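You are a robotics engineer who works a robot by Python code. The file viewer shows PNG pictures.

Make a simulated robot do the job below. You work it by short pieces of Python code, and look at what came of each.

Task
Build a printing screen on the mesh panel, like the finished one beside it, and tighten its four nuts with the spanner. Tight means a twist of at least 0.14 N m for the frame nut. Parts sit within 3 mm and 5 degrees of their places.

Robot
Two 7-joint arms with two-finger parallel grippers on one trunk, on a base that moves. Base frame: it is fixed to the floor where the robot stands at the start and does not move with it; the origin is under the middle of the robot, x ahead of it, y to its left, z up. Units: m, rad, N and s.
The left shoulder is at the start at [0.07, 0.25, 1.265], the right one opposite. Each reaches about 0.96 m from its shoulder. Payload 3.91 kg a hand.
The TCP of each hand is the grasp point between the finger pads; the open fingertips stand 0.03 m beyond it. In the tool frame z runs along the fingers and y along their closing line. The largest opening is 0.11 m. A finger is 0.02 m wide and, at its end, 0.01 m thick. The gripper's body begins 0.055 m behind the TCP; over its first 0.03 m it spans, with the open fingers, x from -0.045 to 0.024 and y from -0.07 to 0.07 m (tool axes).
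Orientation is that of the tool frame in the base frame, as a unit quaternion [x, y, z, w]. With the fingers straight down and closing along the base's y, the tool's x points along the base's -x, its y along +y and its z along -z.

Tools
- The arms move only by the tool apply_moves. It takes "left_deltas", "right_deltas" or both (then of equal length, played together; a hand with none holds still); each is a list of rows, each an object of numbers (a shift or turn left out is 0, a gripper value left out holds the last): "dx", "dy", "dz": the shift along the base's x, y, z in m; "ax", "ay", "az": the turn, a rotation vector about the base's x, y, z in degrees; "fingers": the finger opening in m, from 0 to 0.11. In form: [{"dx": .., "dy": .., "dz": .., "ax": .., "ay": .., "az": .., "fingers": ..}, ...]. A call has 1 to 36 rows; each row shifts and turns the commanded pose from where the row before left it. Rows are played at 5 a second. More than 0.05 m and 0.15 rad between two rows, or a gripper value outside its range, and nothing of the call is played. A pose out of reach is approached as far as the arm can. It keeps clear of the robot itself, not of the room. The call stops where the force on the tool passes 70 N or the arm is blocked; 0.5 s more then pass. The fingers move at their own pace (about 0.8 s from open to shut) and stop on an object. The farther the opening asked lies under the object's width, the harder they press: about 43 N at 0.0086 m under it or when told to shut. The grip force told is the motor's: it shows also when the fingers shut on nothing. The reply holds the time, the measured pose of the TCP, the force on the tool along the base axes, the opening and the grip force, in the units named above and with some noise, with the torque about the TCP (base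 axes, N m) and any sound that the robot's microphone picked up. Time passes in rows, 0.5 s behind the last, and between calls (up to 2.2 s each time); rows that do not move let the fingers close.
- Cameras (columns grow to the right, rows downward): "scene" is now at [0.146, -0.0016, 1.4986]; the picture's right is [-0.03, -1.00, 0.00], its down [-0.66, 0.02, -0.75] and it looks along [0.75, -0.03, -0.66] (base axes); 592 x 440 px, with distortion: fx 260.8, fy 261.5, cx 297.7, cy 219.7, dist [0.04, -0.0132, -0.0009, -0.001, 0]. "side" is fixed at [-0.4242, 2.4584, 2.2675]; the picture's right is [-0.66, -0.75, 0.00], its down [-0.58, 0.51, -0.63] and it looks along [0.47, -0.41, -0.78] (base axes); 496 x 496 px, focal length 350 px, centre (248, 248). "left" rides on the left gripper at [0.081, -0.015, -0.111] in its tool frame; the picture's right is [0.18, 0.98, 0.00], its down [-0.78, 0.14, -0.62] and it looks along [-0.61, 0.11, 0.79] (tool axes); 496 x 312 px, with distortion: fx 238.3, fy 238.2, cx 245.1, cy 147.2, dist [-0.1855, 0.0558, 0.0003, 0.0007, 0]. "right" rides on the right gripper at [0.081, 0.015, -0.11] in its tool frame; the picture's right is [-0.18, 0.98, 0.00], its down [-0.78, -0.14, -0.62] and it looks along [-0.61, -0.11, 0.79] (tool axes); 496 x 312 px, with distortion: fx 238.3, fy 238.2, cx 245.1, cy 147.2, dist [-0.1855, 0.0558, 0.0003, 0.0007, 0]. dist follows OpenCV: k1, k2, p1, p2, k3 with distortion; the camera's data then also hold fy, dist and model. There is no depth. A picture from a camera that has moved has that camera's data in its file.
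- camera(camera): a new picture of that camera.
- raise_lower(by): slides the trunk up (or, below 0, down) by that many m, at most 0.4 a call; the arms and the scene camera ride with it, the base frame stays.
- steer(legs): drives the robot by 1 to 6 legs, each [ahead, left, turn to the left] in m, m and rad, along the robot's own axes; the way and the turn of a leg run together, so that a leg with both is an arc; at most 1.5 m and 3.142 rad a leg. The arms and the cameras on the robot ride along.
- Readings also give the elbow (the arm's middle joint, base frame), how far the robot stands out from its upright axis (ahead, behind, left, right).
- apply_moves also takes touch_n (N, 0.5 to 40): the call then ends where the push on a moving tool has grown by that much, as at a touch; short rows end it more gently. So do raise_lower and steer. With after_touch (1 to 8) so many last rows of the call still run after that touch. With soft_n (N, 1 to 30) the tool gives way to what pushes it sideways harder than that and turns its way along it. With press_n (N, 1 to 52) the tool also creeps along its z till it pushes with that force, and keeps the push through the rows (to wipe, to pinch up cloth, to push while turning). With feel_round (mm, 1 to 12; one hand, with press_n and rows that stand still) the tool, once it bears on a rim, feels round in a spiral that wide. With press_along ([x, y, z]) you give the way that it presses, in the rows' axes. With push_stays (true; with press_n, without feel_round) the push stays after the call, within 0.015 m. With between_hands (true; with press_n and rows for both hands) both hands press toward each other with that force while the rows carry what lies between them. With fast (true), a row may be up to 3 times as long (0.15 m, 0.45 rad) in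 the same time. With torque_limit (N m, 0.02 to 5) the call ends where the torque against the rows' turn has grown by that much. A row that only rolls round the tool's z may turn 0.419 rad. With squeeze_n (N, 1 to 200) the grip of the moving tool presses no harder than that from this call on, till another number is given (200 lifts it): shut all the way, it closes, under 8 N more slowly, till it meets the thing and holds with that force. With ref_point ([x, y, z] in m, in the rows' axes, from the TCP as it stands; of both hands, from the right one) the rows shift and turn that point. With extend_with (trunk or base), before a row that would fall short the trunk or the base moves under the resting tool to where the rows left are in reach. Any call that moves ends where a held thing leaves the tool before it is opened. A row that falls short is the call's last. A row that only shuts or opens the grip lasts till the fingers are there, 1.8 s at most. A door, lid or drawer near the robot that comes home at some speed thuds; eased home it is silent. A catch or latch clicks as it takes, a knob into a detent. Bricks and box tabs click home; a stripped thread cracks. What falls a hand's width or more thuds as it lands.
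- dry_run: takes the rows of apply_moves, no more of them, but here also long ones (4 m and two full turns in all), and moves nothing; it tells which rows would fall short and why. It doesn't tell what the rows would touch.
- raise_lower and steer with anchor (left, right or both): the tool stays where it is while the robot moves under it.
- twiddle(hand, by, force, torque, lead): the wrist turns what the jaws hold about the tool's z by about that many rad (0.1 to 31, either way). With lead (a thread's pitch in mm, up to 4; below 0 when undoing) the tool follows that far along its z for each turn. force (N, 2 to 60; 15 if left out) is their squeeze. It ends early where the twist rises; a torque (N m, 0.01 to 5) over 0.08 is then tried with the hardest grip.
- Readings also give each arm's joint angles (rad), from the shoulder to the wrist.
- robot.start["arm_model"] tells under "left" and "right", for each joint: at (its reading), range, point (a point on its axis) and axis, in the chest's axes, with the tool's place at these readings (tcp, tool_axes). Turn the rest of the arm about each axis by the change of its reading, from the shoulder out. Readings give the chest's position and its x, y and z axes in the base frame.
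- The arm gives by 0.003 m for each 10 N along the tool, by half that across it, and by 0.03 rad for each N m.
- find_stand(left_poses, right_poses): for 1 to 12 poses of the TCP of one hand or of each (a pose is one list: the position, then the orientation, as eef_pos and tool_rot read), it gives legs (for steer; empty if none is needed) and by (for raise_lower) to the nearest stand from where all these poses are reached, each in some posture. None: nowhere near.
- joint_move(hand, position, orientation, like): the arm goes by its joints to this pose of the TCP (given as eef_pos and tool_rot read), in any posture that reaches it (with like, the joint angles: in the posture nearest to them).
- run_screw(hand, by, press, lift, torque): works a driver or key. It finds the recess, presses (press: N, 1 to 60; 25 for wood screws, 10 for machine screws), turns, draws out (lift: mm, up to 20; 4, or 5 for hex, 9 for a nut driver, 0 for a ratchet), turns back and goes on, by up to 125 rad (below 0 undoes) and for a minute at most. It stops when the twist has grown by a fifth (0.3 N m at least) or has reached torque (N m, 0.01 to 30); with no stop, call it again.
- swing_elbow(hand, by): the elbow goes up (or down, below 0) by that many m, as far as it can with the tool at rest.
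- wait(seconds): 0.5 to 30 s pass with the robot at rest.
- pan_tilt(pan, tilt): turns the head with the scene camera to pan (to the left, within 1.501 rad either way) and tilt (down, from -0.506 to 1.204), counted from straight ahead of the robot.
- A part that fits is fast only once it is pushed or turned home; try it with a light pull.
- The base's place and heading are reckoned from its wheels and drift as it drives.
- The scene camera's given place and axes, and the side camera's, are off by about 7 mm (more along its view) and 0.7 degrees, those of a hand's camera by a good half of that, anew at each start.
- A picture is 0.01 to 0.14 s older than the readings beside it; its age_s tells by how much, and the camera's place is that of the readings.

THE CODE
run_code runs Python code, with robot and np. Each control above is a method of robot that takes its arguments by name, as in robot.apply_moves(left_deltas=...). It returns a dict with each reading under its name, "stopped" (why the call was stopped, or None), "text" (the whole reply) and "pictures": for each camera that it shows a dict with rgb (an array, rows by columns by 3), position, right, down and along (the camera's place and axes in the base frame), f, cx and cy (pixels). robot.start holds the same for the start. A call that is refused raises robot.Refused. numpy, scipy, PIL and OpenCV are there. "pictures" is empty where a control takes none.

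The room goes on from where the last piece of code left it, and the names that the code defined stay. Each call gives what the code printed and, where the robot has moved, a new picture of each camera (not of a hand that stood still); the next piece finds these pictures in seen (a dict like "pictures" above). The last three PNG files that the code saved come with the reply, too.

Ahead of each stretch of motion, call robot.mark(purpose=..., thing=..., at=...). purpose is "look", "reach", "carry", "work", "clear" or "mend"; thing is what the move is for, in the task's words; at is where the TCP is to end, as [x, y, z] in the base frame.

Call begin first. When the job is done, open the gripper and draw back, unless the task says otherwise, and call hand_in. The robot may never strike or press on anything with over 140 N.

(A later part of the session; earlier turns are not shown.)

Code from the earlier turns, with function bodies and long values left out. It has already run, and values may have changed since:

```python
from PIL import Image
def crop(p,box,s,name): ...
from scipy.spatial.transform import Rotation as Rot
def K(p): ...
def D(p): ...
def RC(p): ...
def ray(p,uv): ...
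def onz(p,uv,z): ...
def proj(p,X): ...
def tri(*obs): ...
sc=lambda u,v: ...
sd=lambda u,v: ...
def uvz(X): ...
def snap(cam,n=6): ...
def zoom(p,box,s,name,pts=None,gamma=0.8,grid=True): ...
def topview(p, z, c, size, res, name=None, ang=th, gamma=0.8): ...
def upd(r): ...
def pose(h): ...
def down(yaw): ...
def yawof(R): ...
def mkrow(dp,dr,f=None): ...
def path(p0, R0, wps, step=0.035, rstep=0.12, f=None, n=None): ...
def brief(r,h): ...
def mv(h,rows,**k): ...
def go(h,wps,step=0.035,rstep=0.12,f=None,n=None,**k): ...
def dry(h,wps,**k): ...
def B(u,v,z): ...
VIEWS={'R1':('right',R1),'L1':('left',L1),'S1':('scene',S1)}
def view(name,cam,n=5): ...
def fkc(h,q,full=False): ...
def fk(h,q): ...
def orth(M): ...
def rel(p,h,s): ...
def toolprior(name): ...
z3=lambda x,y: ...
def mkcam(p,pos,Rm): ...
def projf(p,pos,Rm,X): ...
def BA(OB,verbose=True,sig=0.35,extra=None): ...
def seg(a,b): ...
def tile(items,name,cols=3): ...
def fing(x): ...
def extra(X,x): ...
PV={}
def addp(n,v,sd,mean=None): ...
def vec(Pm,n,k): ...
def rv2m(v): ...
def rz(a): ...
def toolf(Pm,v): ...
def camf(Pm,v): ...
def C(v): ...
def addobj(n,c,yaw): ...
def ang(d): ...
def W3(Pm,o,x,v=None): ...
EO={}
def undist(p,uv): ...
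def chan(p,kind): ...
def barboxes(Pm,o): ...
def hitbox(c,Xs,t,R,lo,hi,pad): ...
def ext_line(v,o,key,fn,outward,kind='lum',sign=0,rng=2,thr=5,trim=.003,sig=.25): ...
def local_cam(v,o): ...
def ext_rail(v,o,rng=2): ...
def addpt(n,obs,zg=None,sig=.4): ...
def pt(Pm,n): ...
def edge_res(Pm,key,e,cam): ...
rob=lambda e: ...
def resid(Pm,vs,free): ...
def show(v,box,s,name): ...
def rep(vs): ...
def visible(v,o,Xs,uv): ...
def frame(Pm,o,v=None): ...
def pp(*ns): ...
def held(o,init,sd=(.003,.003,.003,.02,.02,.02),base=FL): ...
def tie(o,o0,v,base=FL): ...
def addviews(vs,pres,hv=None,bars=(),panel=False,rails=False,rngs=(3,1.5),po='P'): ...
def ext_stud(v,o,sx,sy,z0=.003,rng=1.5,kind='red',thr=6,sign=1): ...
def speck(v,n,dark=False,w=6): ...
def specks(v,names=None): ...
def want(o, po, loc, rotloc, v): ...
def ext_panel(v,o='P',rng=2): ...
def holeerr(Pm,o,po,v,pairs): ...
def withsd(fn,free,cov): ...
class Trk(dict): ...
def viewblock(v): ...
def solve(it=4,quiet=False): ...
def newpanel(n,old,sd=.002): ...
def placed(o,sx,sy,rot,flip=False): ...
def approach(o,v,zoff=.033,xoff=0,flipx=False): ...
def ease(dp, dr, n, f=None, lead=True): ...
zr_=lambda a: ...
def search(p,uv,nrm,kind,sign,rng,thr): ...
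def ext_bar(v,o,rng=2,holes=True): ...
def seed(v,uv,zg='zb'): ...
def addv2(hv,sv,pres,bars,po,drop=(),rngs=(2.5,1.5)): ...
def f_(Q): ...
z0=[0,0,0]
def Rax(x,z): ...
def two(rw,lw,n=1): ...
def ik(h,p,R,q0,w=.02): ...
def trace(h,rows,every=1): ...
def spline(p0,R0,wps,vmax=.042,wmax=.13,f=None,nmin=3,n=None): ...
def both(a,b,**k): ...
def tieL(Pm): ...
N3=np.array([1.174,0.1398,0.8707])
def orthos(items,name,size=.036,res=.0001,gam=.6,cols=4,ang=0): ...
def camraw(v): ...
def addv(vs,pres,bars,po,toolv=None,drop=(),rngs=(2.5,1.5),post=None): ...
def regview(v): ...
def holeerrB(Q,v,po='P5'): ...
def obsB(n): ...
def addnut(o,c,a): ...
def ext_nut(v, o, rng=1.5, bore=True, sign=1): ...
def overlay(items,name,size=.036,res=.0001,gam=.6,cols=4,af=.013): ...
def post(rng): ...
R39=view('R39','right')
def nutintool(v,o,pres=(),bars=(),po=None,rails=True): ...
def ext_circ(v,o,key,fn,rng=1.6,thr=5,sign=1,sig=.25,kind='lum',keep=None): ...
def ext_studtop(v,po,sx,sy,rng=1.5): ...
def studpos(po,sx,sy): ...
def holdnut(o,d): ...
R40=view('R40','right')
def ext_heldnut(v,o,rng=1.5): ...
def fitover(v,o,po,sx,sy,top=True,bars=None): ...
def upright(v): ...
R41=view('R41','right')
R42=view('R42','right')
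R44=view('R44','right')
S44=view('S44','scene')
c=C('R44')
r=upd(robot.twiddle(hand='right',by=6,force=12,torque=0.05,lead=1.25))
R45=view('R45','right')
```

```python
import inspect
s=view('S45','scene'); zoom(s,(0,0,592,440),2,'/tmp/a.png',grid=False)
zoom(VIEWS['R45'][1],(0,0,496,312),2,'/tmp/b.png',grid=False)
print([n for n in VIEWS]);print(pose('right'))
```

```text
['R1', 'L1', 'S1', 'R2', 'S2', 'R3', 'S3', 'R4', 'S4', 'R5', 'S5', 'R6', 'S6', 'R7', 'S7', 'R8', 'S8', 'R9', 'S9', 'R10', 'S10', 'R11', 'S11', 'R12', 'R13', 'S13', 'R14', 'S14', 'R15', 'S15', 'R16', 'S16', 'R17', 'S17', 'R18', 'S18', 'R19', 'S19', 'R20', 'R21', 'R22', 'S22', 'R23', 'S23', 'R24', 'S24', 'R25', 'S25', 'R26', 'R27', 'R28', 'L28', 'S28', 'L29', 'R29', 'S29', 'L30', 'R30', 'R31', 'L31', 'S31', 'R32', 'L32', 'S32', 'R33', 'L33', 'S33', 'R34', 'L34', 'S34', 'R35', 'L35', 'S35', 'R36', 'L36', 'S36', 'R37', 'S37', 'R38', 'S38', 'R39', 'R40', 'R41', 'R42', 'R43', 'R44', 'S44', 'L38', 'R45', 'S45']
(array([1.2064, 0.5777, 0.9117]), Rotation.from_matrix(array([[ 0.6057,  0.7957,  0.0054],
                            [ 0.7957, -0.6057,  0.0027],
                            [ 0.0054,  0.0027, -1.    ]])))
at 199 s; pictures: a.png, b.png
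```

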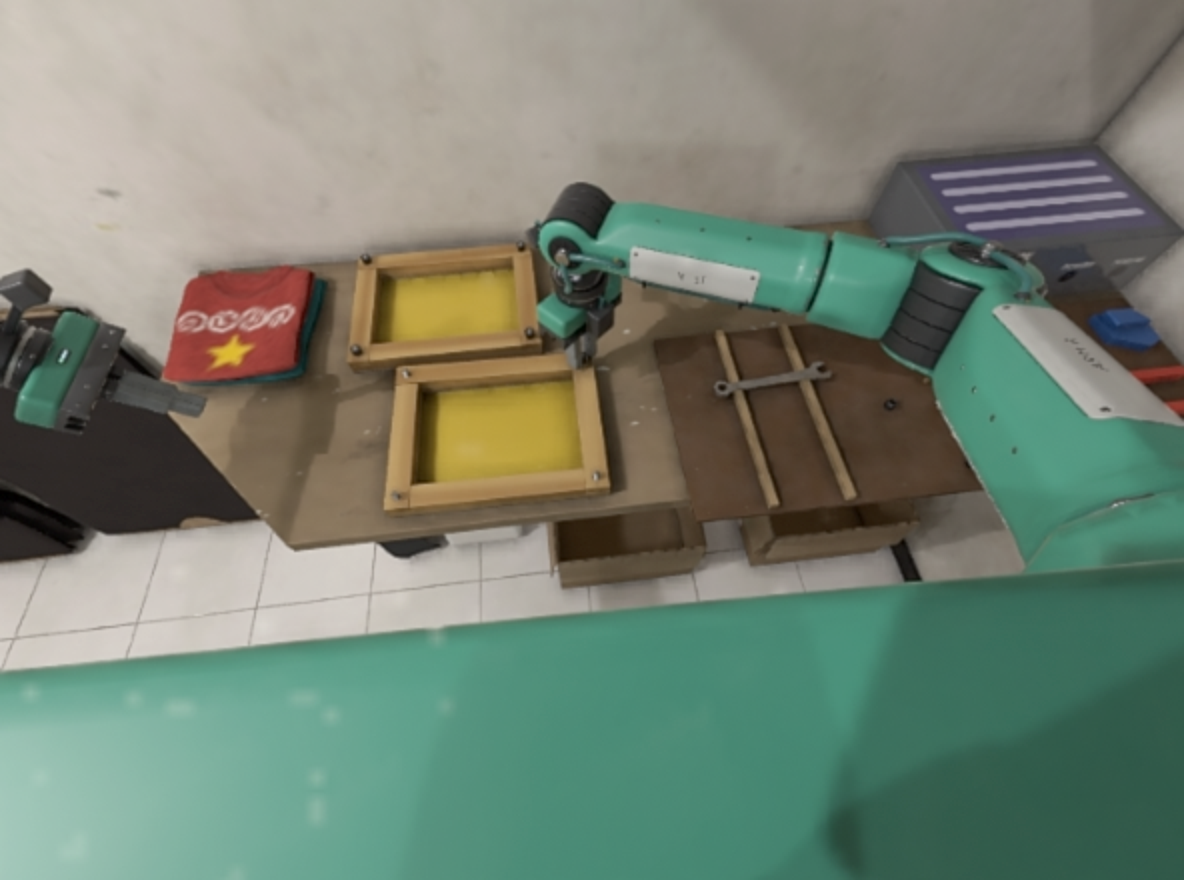

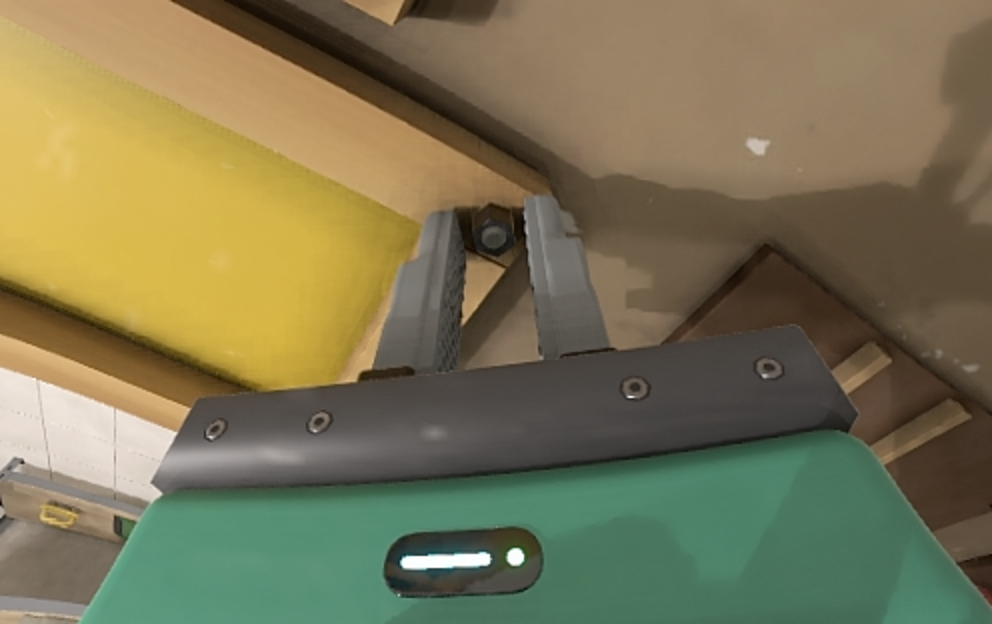

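```python
p,R=pose('right')
tg=N3+[0,0,.022+.085]
rv=(down(22)*R.inv()).as_rotvec();print(np.degrees(rv))
rows=spline(p,R,[(p+[0,0,.035],[0,0,0]),(p+[-.008,-.06,.085],rv*.18),(tg+[0.003,.07,.025],rv*.88),(tg,rv)],f=None)
for r_ in rows[2:]: r_['fingers']=.025
print(len(rows));trace('right',rows,3)
print(robot.dry_run(right_deltas=rows)['text'])
print(PV['N3x'],PV['N3y'],np.degrees(PV['N3a']),[k for k in PV if k.startswith(('N','hN'))])
```

```text
[ -0.4559  -0.0886 149.2793]
25
right 0 [ 1.22  0.33 -1.44  1.49 -1.91  1.55  0.39] err 0.000 elbow [1.12 0.01 1.14]
right 3 [ 1.29  0.41 -1.42  1.6  -1.83  1.61  0.17] err 0.000 elbow [ 1.11 -0.02  1.17]
right 6 [ 1.31  0.55 -1.43  1.72 -1.79  1.6  -0.22] err 0.000 elbow [ 1.09 -0.07  1.18]
right 9 [ 1.32  0.67 -1.44  1.8  -1.77  1.58 -0.6 ] err 0.000 elbow [ 1.07 -0.11  1.19]
right 12 [ 1.32  0.81 -1.45  1.87 -1.75  1.56 -1.  ] err 0.000 elbow [ 1.03 -0.15  1.2 ]
right 15 [ 1.33  0.95 -1.46  1.91 -1.73  1.54 -1.43] err 0.000 elbow [ 0.99 -0.19  1.21]
right 18 [ 1.33  1.09 -1.46  1.94 -1.72  1.51 -1.88] err 0.000 elbow [ 0.95 -0.22  1.22]
right 21 [ 1.32  1.23 -1.47  1.94 -1.7   1.48 -2.36] err 0.000 elbow [ 0.9  -0.24  1.23]
right 24 [ 1.28  1.33 -1.5   1.89 -1.7   1.4  -2.79] err 0.000 elbow [ 0.86 -0.26  1.23]
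every row is in reach
1.1737664106200167 0.14013605309406654 22.61510839785264 ['N1x', 'N1y', 'N1a', 'N3x', 'N3y', 'N3a', 'N4x', 'N4y', 'N4a', 'hN1h0', 'hN1h1', 'hN1h2', 'hN1h3', 'hN1h4', 'hN1h5']
at 199 s; pictures: scene, side
```

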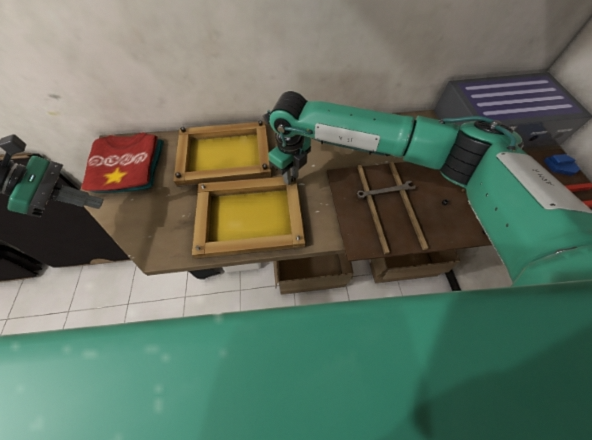

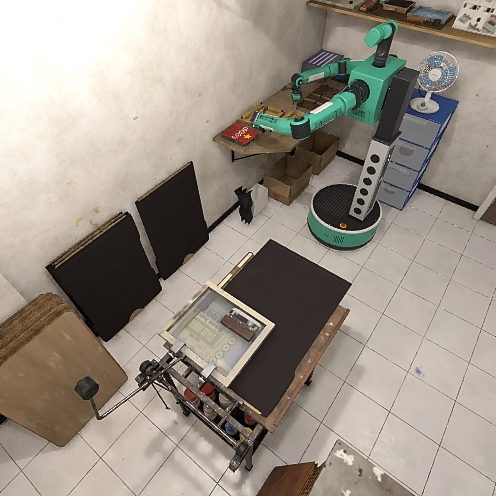

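```python
p,R=pose('right')
tg=N3+[0,0,.022+.075]
rv=(down(-37.4)*R.inv()).as_rotvec()
rows=spline(p,R,[(p+[0,0,.03],[0,0,0]),(p+[-.008,-.06,.075],rv*.15),(tg+[0.003,.07,.025],rv*.88),(tg,rv)],f=None)
for r_ in rows[2:]: r_['fingers']=.025
print(len(rows));trace('right',rows,4)
robot.mark(purpose='reach',thing='frame nut',at=[float(x) for x in N3+[0,0,.022]])
mv('right',rows)
v=view('R46','right');zoom(v,(0,0,496,312),2,'/tmp/a.png',grid=False)
s=view('S46','scene')
```

```text
16
right 0 [ 1.22  0.33 -1.44  1.48 -1.91  1.55  0.39] err 0.000 elbow [1.12 0.01 1.14]
right 4 [ 1.28  0.61 -1.42  1.75 -1.81  1.6  -0.04] err 0.000 elbow [ 1.08 -0.09  1.17]
right 8 [ 1.28  0.9  -1.43  1.9  -1.77  1.55 -0.65] err 0.000 elbow [ 1.   -0.18  1.19]
right 12 [ 1.27  1.18 -1.43  1.94 -1.73  1.48 -1.32] err 0.000 elbow [ 0.91 -0.24  1.22]
right 15 [ 1.23  1.33 -1.46  1.88 -1.72  1.39 -1.75] err 0.000 elbow [ 0.86 -0.26  1.23]
right t 202.5 pos [1.1757 0.1374 0.9664] yaw -37.45 z [-0.0032 -0.0031 -1.    ] F [0.1, -0.5, 0.0] T [0.0, -0.01, -0.02] w 0.0245 g 0.0 j [1.187, 1.333, -1.407, 1.878, -1.721, 1.398, -1.765] elb [0.8893, -0.0898, 1.2248] STOP None
["right joints allow a turn about the tool's z of: [4.712, -1.222]"]
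at 203 s; pictures: scene, right, side, a.png
```

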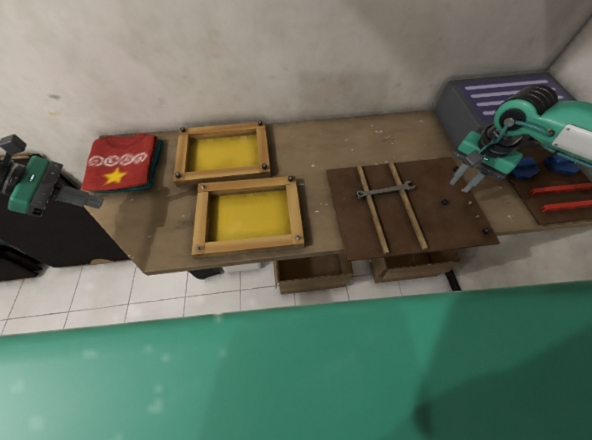

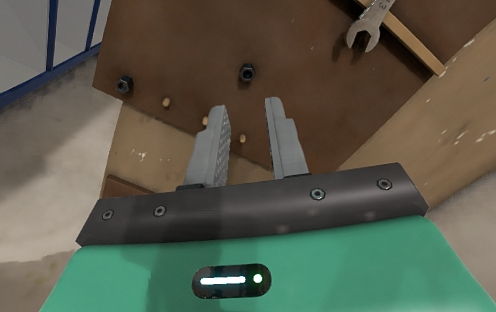

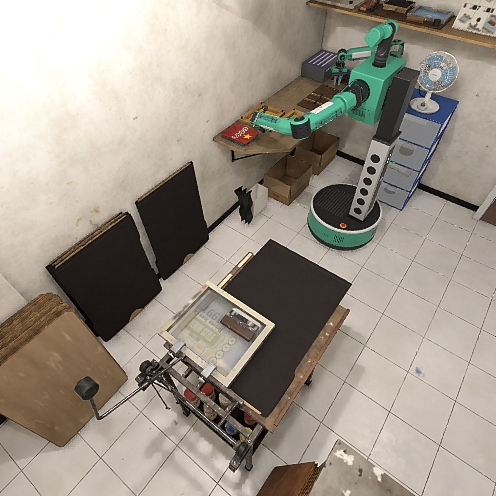

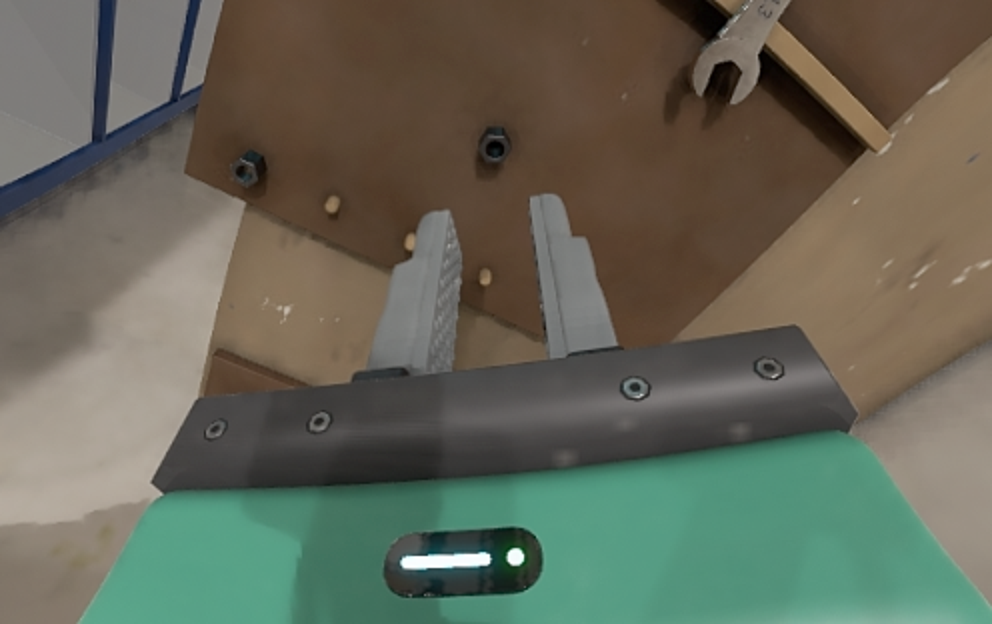

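```python
for k in list(EO):
    if k[0] in('R43','R44'): del EO[k]
d=nutintool('R46','N3')
ext_nut('R46','N4',2);solve();ext_nut('R46','N4',1.5);solve()
pp('N3x','N3y','N3a','N4x','N4y','N4a')
overlay([('R46','N3'),('R46','N4')],'/tmp/a.png',cols=2)
t,R_=toolf(PV,'R46');print(t,pose('right')[0]);print(frame(PV,'N3')[0]-t)
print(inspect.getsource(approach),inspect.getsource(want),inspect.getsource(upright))
```

```text
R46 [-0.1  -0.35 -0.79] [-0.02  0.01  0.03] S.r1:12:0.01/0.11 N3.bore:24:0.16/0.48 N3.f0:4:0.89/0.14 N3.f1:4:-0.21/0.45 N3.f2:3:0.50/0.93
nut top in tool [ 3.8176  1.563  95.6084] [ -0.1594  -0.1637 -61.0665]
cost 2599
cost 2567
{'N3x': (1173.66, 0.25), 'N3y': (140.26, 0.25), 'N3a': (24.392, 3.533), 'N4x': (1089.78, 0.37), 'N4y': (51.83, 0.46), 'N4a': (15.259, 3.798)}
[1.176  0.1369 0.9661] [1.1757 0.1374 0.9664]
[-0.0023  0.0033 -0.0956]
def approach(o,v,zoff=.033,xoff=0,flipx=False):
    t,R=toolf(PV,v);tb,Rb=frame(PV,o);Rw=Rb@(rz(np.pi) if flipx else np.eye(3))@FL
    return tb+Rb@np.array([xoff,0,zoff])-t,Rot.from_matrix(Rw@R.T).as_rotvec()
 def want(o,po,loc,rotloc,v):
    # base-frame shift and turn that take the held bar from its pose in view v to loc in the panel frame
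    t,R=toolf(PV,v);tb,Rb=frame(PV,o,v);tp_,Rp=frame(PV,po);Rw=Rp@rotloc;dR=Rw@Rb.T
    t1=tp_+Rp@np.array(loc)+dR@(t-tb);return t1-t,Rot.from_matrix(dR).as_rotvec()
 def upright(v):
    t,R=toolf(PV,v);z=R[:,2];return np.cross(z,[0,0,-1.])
at 203 s; pictures: a.png
```

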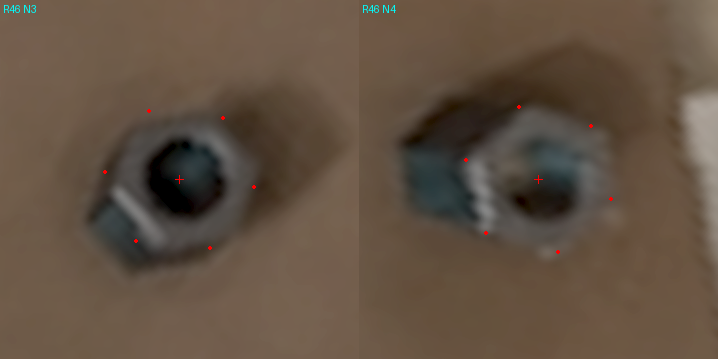

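```python
v=view('R46b','right',n=16)
def ortho1(cam,c,size=.026,res=.00004,lo=20,hi=140):
    im=topview(cam,c[2],c,(size,size),res,ang=0)[0].astype(float)
    return Image.fromarray((255*np.clip((im-lo)/(hi-lo),0,1)**.8).astype(np.uint8))
cam=dict(C('R46'));cam['rgb']=v['rgb']
a=ortho1(cam,frame(PV,'N3')[0]);b=ortho1(cam,frame(PV,'N4')[0])
o=Image.new('RGB',(a.width*2,a.height));o.paste(a,(0,0));o.paste(b,(a.width,0));o.save('/tmp/a.png')
del VIEWS['R46b']
```

```text
at 203 s; pictures: a.png
```

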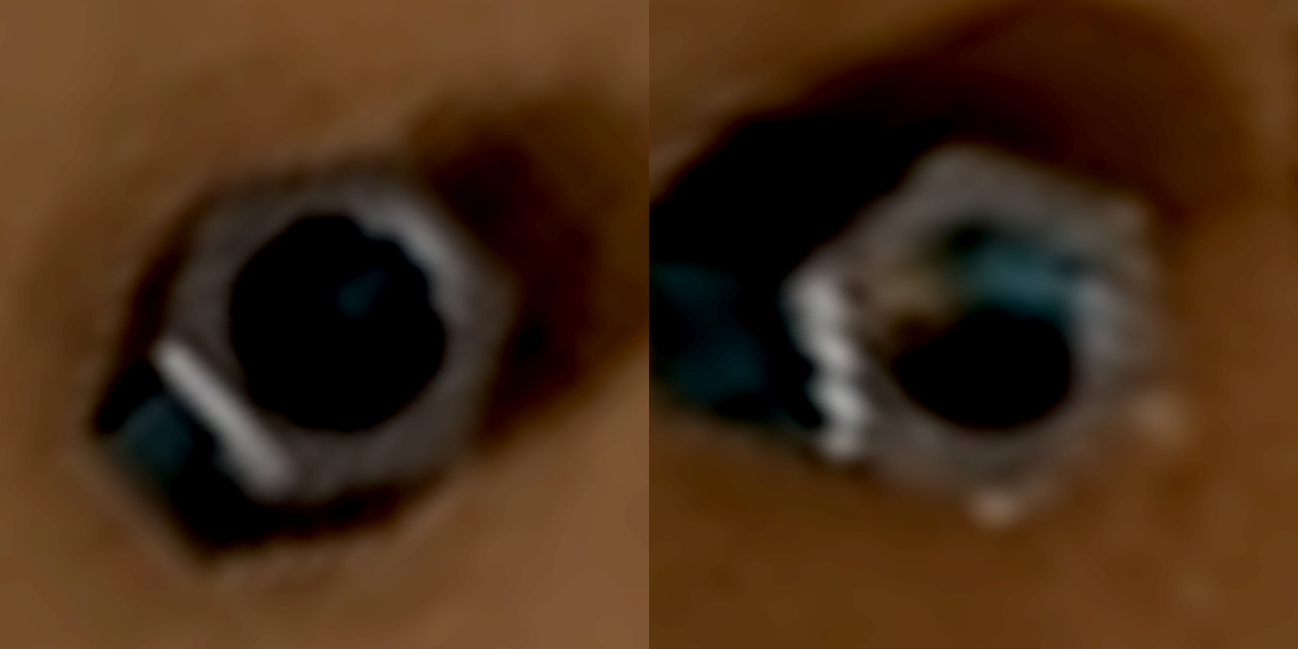

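```python
for k in list(EO):
    if k[1] in('N3','N4'): del EO[k]
c3=frame(PV,'N3')[0]+[0,-.00054,0];c4=frame(PV,'N4')[0]+[-.0003,-.0006,0]
addnut('N3',c3,40.5);addnut('N4',c4,10)
addp('N3a',np.radians(40.5),.03);addp('N4a',np.radians(10),.04);addp('N4x',c4[0],.0005);addp('N4y',c4[1],.0005)
ext_nut('R46','N3',1.2);solve(quiet=True);pp('N3x','N3y','N3a','N4x','N4y','N4a');print(c3,c4)
t,R_=toolf(PV,'R46');p,R=pose('right')
dp=frame(PV,'N3')[0]+[0,0,.022]-t;dr=(down(-19.5)*Rot.from_matrix(R_).inv()).as_rotvec();print(dp,np.degrees(dr))
robot.mark(purpose='reach',thing='frame nut',at=[float(x) for x in p+dp])
mv('right',ease(dp,dr,7,f=.025))
v=view('R47','right');d=nutintool('R47','N3');overlay([('R47','N3')],'/tmp/a.png',cols=1)
```

```text
{'N3x': (1173.51, 0.45), 'N3y': (139.75, 0.4), 'N3a': (40.576, 1.533), 'N4x': (1089.48, 0.5), 'N4y': (51.23, 0.5), 'N4a': (10.0, 2.292)}
[1.1737 0.1397 0.8705] [1.0895 0.0512 0.8705]
[-0.0024  0.003  -0.0739] [ 0.1628 -0.1559 17.8785]
right t 205.1 pos [1.1698 0.1419 0.8944] yaw -19.70 z [ 0.0007  0.0039 -1.    ] F [-0.7, -0.4, -0.8] T [0.04, 0.01, -0.01] w 0.0245 g 0.0 j [1.117, 1.292, -1.504, 1.829, -1.792, 1.241, -2.054] elb [0.9, -0.0812, 1.2078] STOP None
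["right joints allow a turn about the tool's z of: [5.061, -0.873]"]
R47 [-0.33  0.06 -0.44] [0.   0.03 0.  ] S.r1:32:0.00/0.36 N3.bore:22:0.00/0.50 N3.f0:4:0.44/0.33 N3.f1:4:0.45/0.04 N3.f2:4:0.18/0.05 N3.f3:4:0.31/0.05 N3.f4:4:0.33/0.11 N3.f5:4:0.23/0.11
nut top in tool [-3.5302 -0.2401 23.832 ] [  0.3008   0.0743 -60.0169]
at 205 s; pictures: scene, right, side, a.png
```

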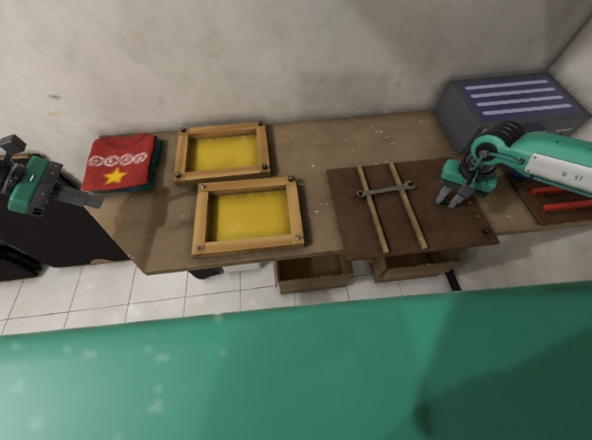

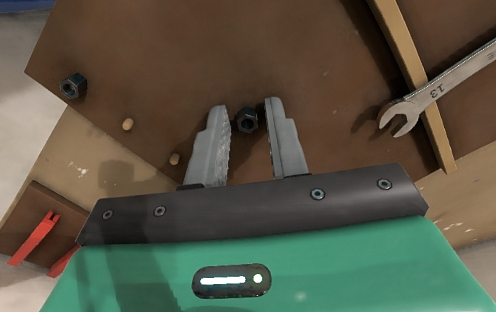

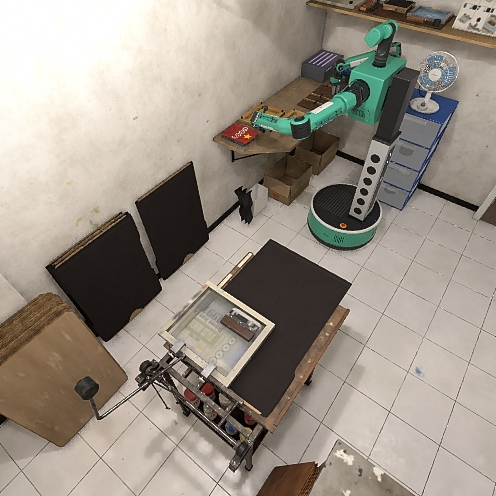

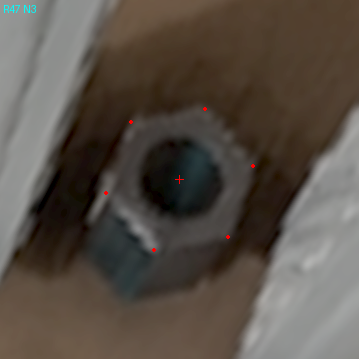

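```python
t,R_=toolf(PV,'R47');dp=frame(PV,'N3')[0]+[0,0,.022]-t;print(dp)
mv('right',[mkrow(dp*[.55,.55,.5],z0),mkrow(dp*[.5,.5,.5],z0)])
v=view('R48','right');d=nutintool('R48','N3')
```

```text
[ 0.0033 -0.0013 -0.0018]
right t 206.1 pos [1.1761 0.1409 0.8927] yaw -19.58 z [ 0.0007  0.0039 -1.    ] F [0.2, 0.3, -0.1] T [-0.03, 0.01, 0.02] w 0.0245 g 0.0 j [1.115, 1.281, -1.504, 1.812, -1.791, 1.239, -2.063] elb [0.9005, -0.084, 1.2102] STOP None
["right joints allow a turn about the tool's z of: [5.061, -0.873]"]
R48 [-0.78  0.14 -0.47] [ 0.    0.03 -0.05] S.r1:32:-0.00/0.67 N3.bore:23:-0.02/0.68 N3.f0:4:0.59/0.22 N3.f1:4:0.15/0.04 N3.f2:4:-0.02/0.08 N3.f3:4:0.39/0.09 N3.f4:4:-0.54/1.08 N3.f5:4:0.23/0.07
nut top in tool [ 0.9237 -0.9919 21.8213] [  0.2474   0.0359 -59.9226]
at 206 s; pictures: scene, right, side
```

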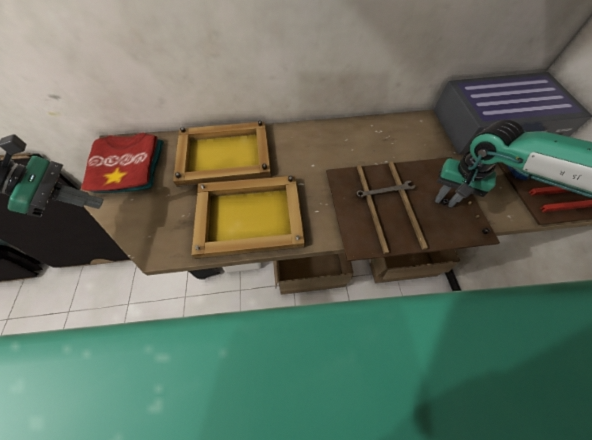

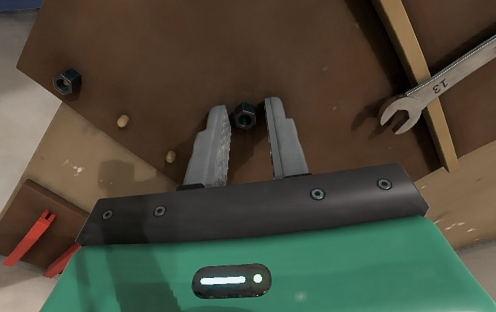

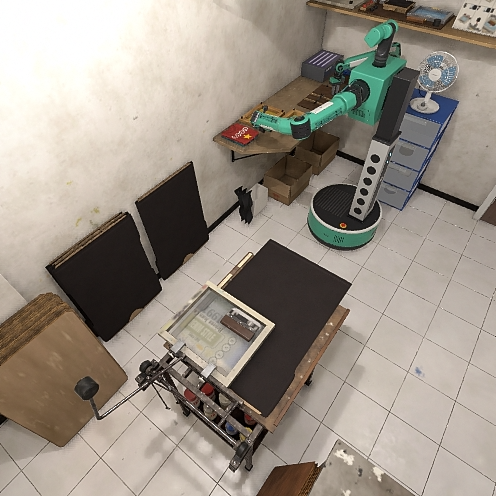

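```python
overlay([('R48','N3')],'/tmp/a.png',cols=1)
mv('right',[mkrow(z0,z0,0.0)])
holdnut('N3h',d)
p,R=pose('right')
sp=studpos('P6',1,1);print(sp,uvz(sp))
tg=sp+[0,0,.0338+.022]
rv=(down(45)*R.inv()).as_rotvec()
rows=spline(p,R,[(p+[0,0,.03],[0,0,0]),(p+[-.02,.07,.08],rv*.1),(tg+[0.02,-.08,.03],rv*.85),(tg,rv)],f=None)
print(len(rows));trace('right',rows,3)
```

```text
right t 206.7 pos [1.176  0.1411 0.8929] yaw -19.70 z [ 0.0007  0.0039 -1.    ] F [-0.1, -0.5, 0.7] T [0.01, -0.02, 0.0] w 0.0119 g 42.6 j [1.115, 1.281, -1.504, 1.812, -1.791, 1.241, -2.063] elb [0.9014, -0.0795, 1.2061] STOP None
["right joints allow a turn about the tool's z of: [5.061, -0.873]"]
[0.9701 0.787  0.8878] [1.1024 0.5875 0.8878]
19
right 0 [ 1.14  1.29 -1.49  1.82 -1.77  1.28 -2.06] err 0.000 elbow [ 0.87 -0.25  1.21]
right 3 [ 1.23  1.2  -1.45  2.01 -1.76  1.44 -1.96] err 0.000 elbow [ 0.9  -0.24  1.21]
right 6 [ 1.24  0.99 -1.48  2.11 -1.82  1.51 -1.83] err 0.000 elbow [ 0.97 -0.2   1.19]
right 9 [ 1.26  0.69 -1.51  2.11 -1.85  1.57 -1.72] err 0.000 elbow [ 1.06 -0.12  1.17]
right 12 [ 1.27  0.36 -1.55  2.   -1.86  1.61 -1.72] err 0.000 elbow [1.12 0.   1.15]
right 15 [ 1.28  0.05 -1.57  1.78 -1.85  1.62 -1.83] err 0.000 elbow [1.14 0.12 1.15]
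right 18 [ 1.26 -0.19 -1.63  1.5  -1.88  1.56 -2.05] err 0.000 elbow [1.13 0.22 1.14]
at 207 s; pictures: scene, right, side, a.png
```

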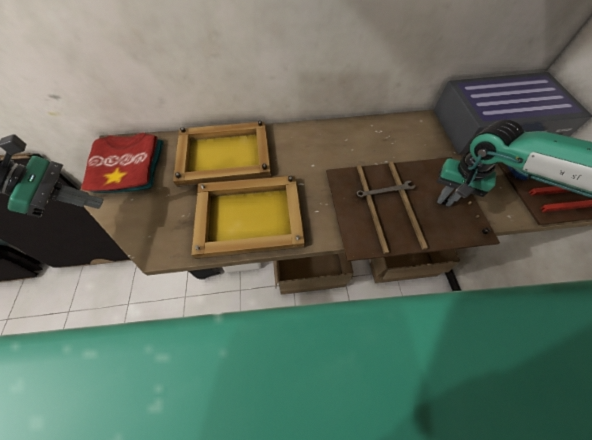

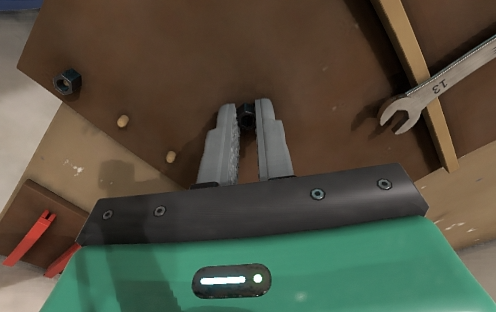

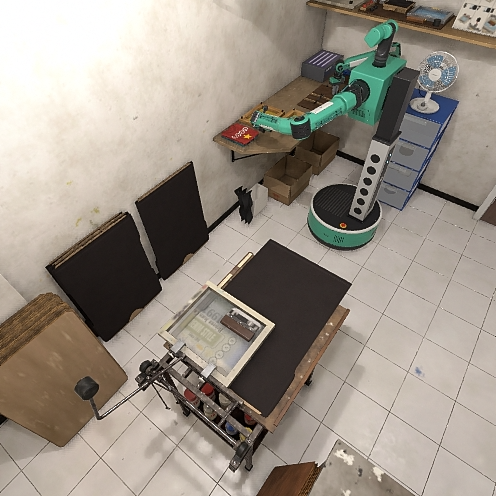

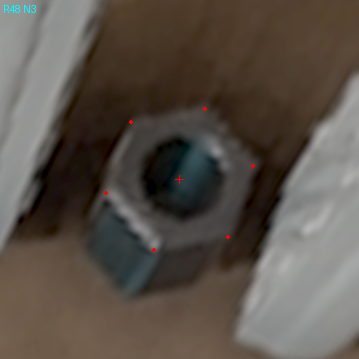

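```python
p,R=pose('right')
tg=sp+[0.002,-0.001,.0338+.022]
rv=(down(55)*R.inv()).as_rotvec()
rows=spline(p,R,[(p+[0,0,.03],[0,0,0]),(p+[-.02,.07,.08],rv*.1),(tg+[0.02,-.08,.03],rv*.85),(tg,rv)],f=None)
robot.mark(purpose='carry',thing='frame nut',at=[float(x) for x in sp+[0,0,.028]])
mv('right',rows)
v=view('R49','right');s=view('S49','scene');zoom(v,(0,0,496,312),2,'/tmp/a.png',grid=False)
```

```text
right t 211.1 pos [0.9703 0.7853 0.943 ] yaw 54.87 z [-0.0001  0.0045 -1.    ] F [0.1, -0.7, -0.9] T [0.01, -0.02, 0.01] w 0.0118 g 43.2 j [1.293, -0.182, -1.644, 1.532, -1.848, 1.534, -2.197] elb [1.0728, 0.4255, 1.15] STOP None
["right joints allow a turn about the tool's z of: [4.189, -0.698]"]
at 211 s; pictures: scene, right, side, a.png
```

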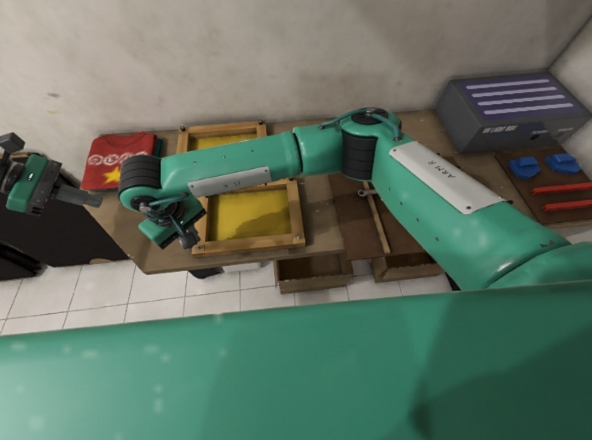

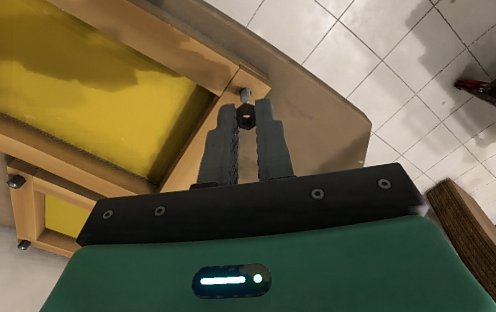

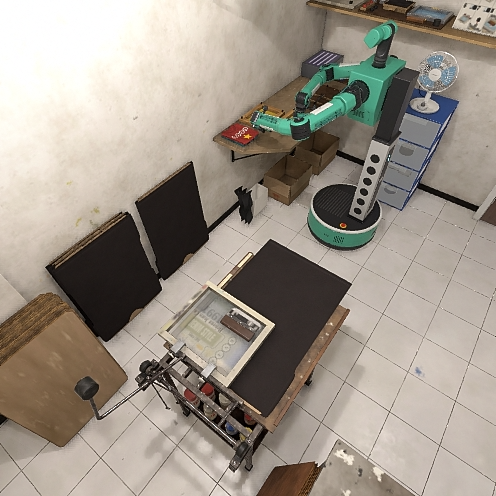

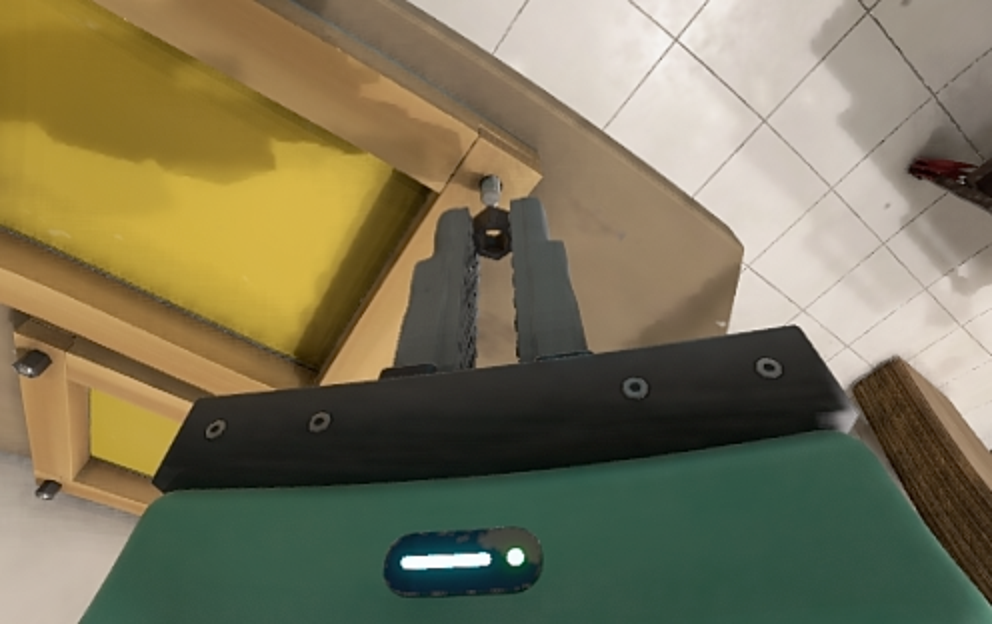

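```python
newpanel('P7','P6',.003)
y=fitover('R49','N3h','P7',1,1)
pp('P6x','P6y','P6a','P7x','P7y','P7a')
show('R49',(0,0,330,220),4,'/tmp/a.png')
orthos([('R49',studpos('P7',1,1)),('R49',frame(PV,'N3h','R49')[0])],'/tmp/b.png',cols=2)
```

```text
R49 [-0.03 -0.01 -0.59] [-0.01  0.06  0.  ] Adp.top1:29:0.23/0.22 Adp.side-1:43:-0.09/0.18 Bp.top1:48:-0.12/0.19 Bp.side-1:38:-0.12/0.15 N3h.f0:4:-0.02/0.05 N3h.f2:4:0.08/0.04 N3h.f5:3:-0.09/0.10
nut bottom - stud top [-0.8233 -3.2479 21.7884] [0.7647 3.0303 0.6369] in hand [ 0.2644 -0.075  21.671 ]
{'P6x': (1088.1, 0.28), 'P6y': (683.68, 0.26), 'P6a': (101.626, 0.093), 'P7x': (1088.96, 0.91), 'P7y': (683.92, 2.95), 'P7a': (101.016, 0.181)}
at 211 s; pictures: a.png, b.png
```

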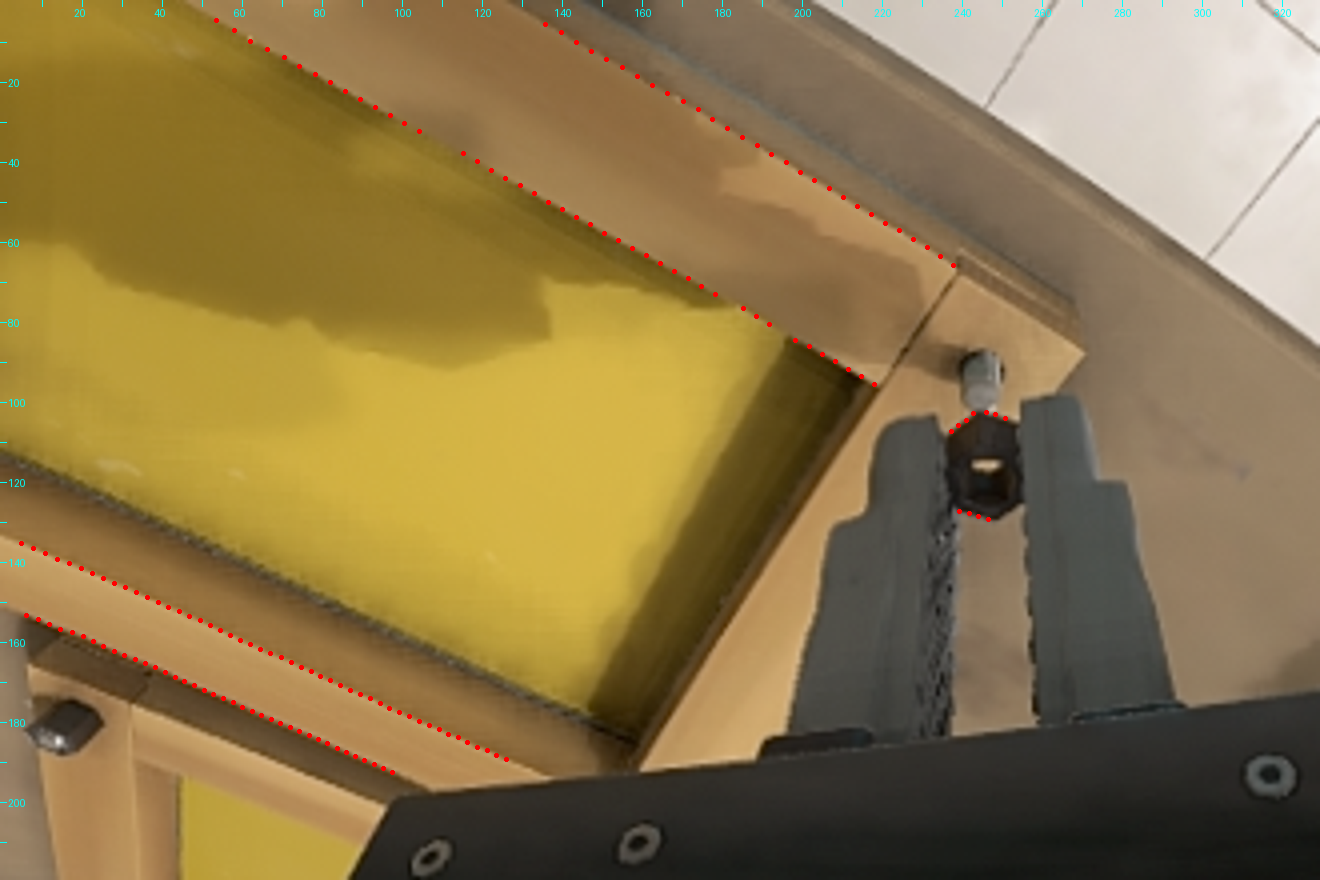

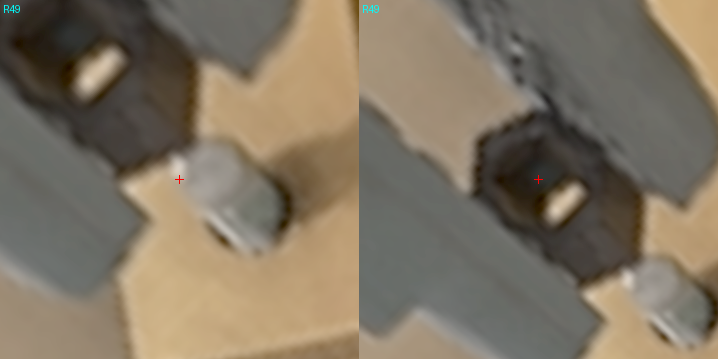

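```python
PV['P7x']+=.0007;PV['P7y']-=.0034;addp('P7y',PV['P7y'],.002)
y=fitover('R49','N3h','P7',1,1)
pp('P7x','P7y','P7a')
show('R49',(150,40,330,200),6,'/tmp/a.png')
orthos([('R49',studpos('P7',1,1)),('R49',frame(PV,'N3h','R49')[0])],'/tmp/b.png',cols=2)
```

```text
R49 [-0.05  0.01 -0.66] [-0.02  0.07  0.  ] Adp.top1:28:0.24/0.23 Adp.side-1:43:-0.05/0.17 Bp.top1:48:-0.12/0.24 Bp.side-1:38:-0.12/0.16 P7.top11:11:-0.17/0.16 P7.st111:4:-0.29/0.38 P7.st11-1:4:0.32/0.40 N3h.f0:4:-0.02/0.05 N3h.f2:4:0.09/0.04 N3h.f5:3:-0.09/0.10
nut bottom - stud top [-0.9449  0.5497 21.856 ] [0.2959 0.3049 0.6329] in hand [ 0.258  -0.0886 21.6666]
{'P7x': (1089.36, 0.67), 'P7y': (680.44, 0.67), 'P7a': (101.17, 0.145)}
at 211 s; pictures: a.png, b.png
```

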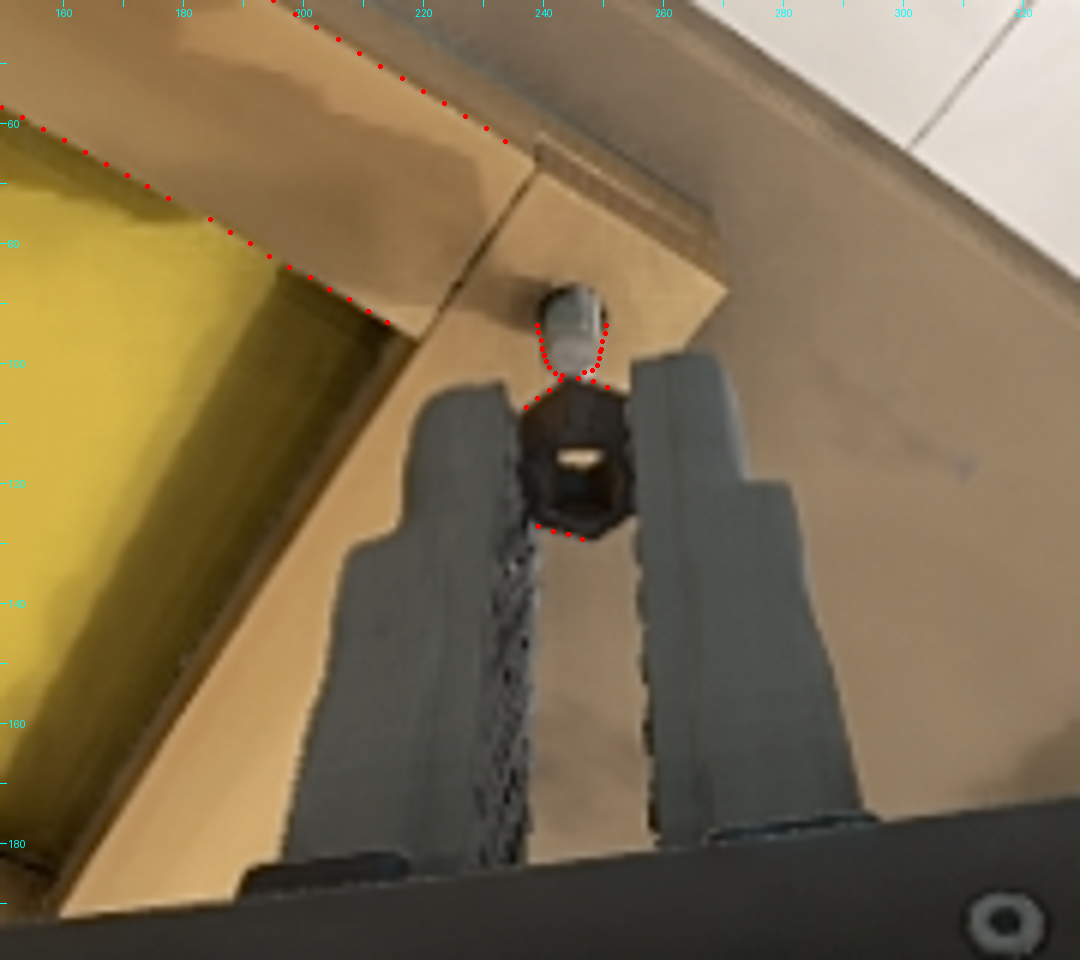

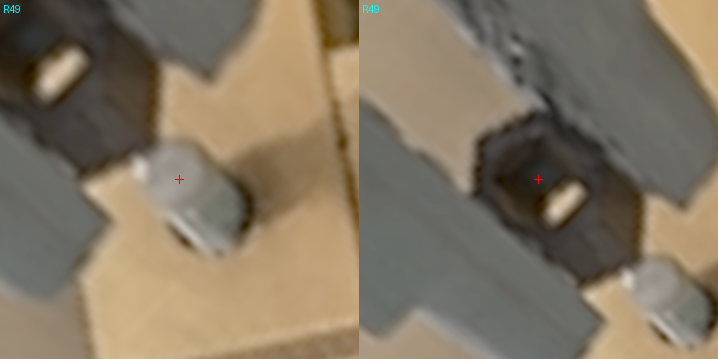

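```python
dp=-y+[0.0002,0.0002,.003];dr=upright('R49')
mv('right',ease(dp,dr,4))
v=view('R50','right');y=fitover('R50','N3h','P7',1,1,top=False)
show('R50',(150,40,330,200),6,'/tmp/a.png')
```

```text
right t 212.7 pos [0.9714 0.7849 0.9242] yaw 54.93 z [ 0.0019 -0.008  -1.    ] F [0.2, 0.6, -0.4] T [-0.03, -0.01, 0.0] w 0.0118 g 43.3 j [1.258, -0.185, -1.663, 1.503, -1.878, 1.524, -2.215] elb [1.0643, 0.426, 1.1401] STOP None
["right joints allow a turn about the tool's z of: [4.189, -0.698]"]
R50 [-0.2   0.38 -0.85] [ 0.01  0.1  -0.01] Adp.top1:29:0.10/0.18 Adp.side-1:43:-0.10/0.27 Dcp.side1:3:0.06/0.13 Bp.top1:35:-0.10/0.13 Bp.side-1:32:-0.11/0.13 N3h.f0:4:-0.14/0.15 N3h.f2:4:0.00/0.04 N3h.f5:3:-0.20/0.25
nut bottom - stud top [-0.324   0.2406  2.4169] [0.3302 0.4007 0.6234] in hand [ 0.1872 -0.0485 21.6837]
at 213 s; pictures: scene, right, side, a.png
```

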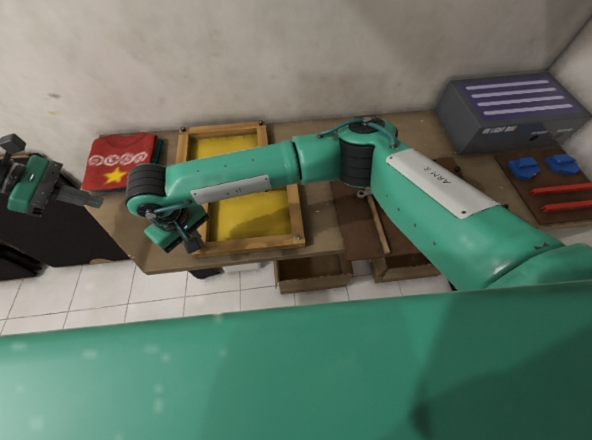

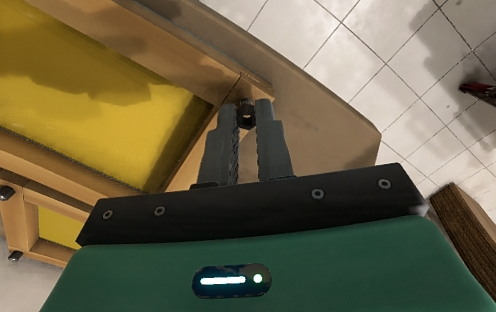

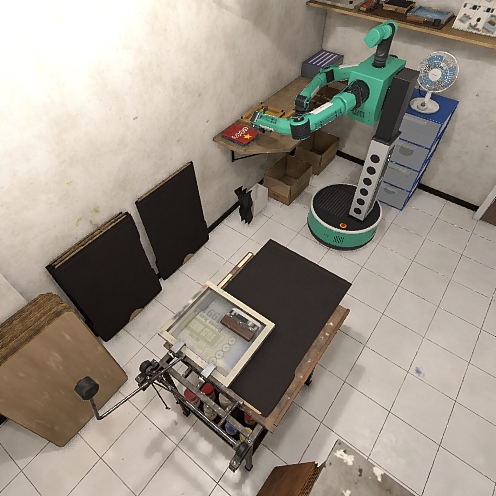

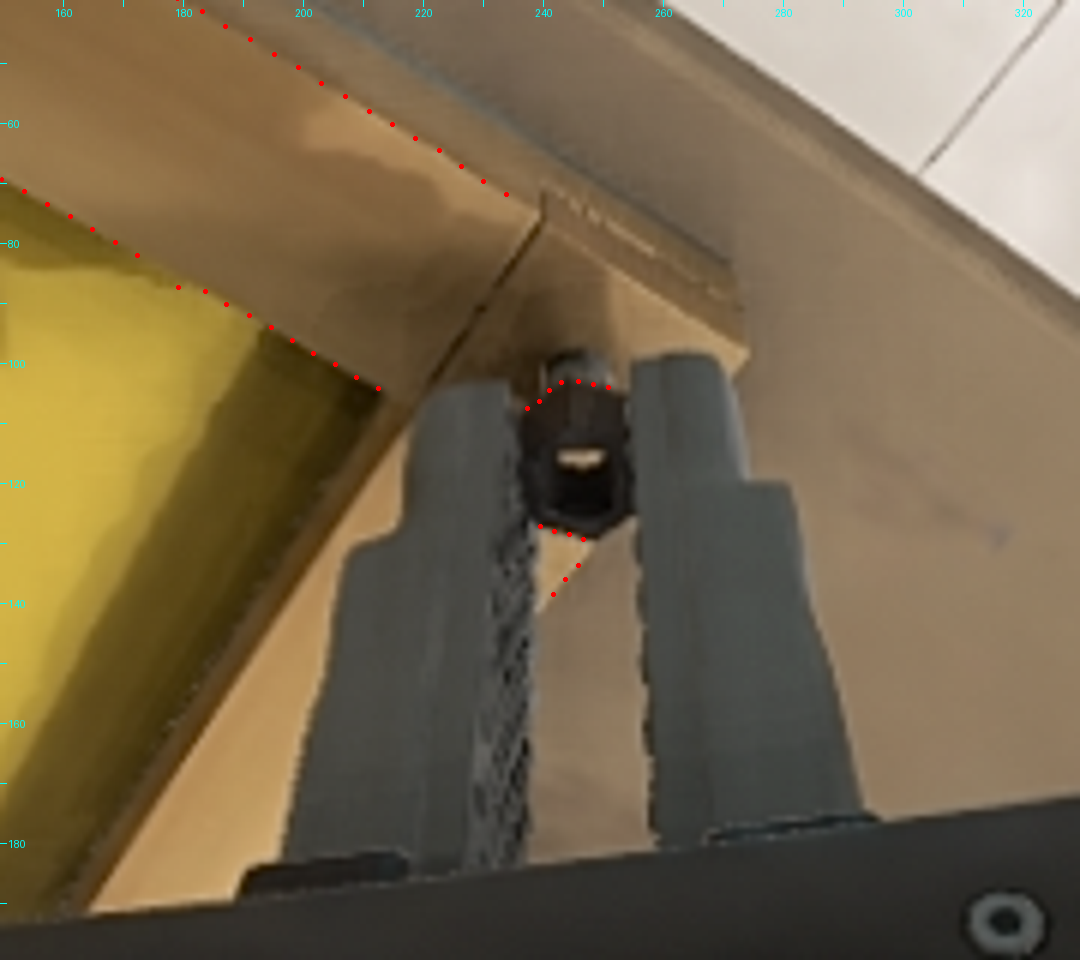

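```python
r=mv('right',[mkrow([-y[0],-y[1],-.001],z0)]+[mkrow(z0,z0)]*6,press_n=3,push_stays=True)
v=view('R51','right');zoom(v,(190,60,310,160),8,'/tmp/a.png')
```

```text
right t 214.4 pos [0.9725 0.7848 0.9155] yaw 54.93 z [ 0.001  -0.0062 -1.    ] F [-0.5, 0.4, 0.5] T [0.09, -0.03, 0.02] w 0.0118 g 43.6 j [1.25, -0.183, -1.674, 1.499, -1.887, 1.511, -2.217] elb [1.0616, 0.4254, 1.1377] STOP None
["right joints allow a turn about the tool's z of: [4.189, -0.698]"]
at 214 s; pictures: scene, right, side, a.png
```

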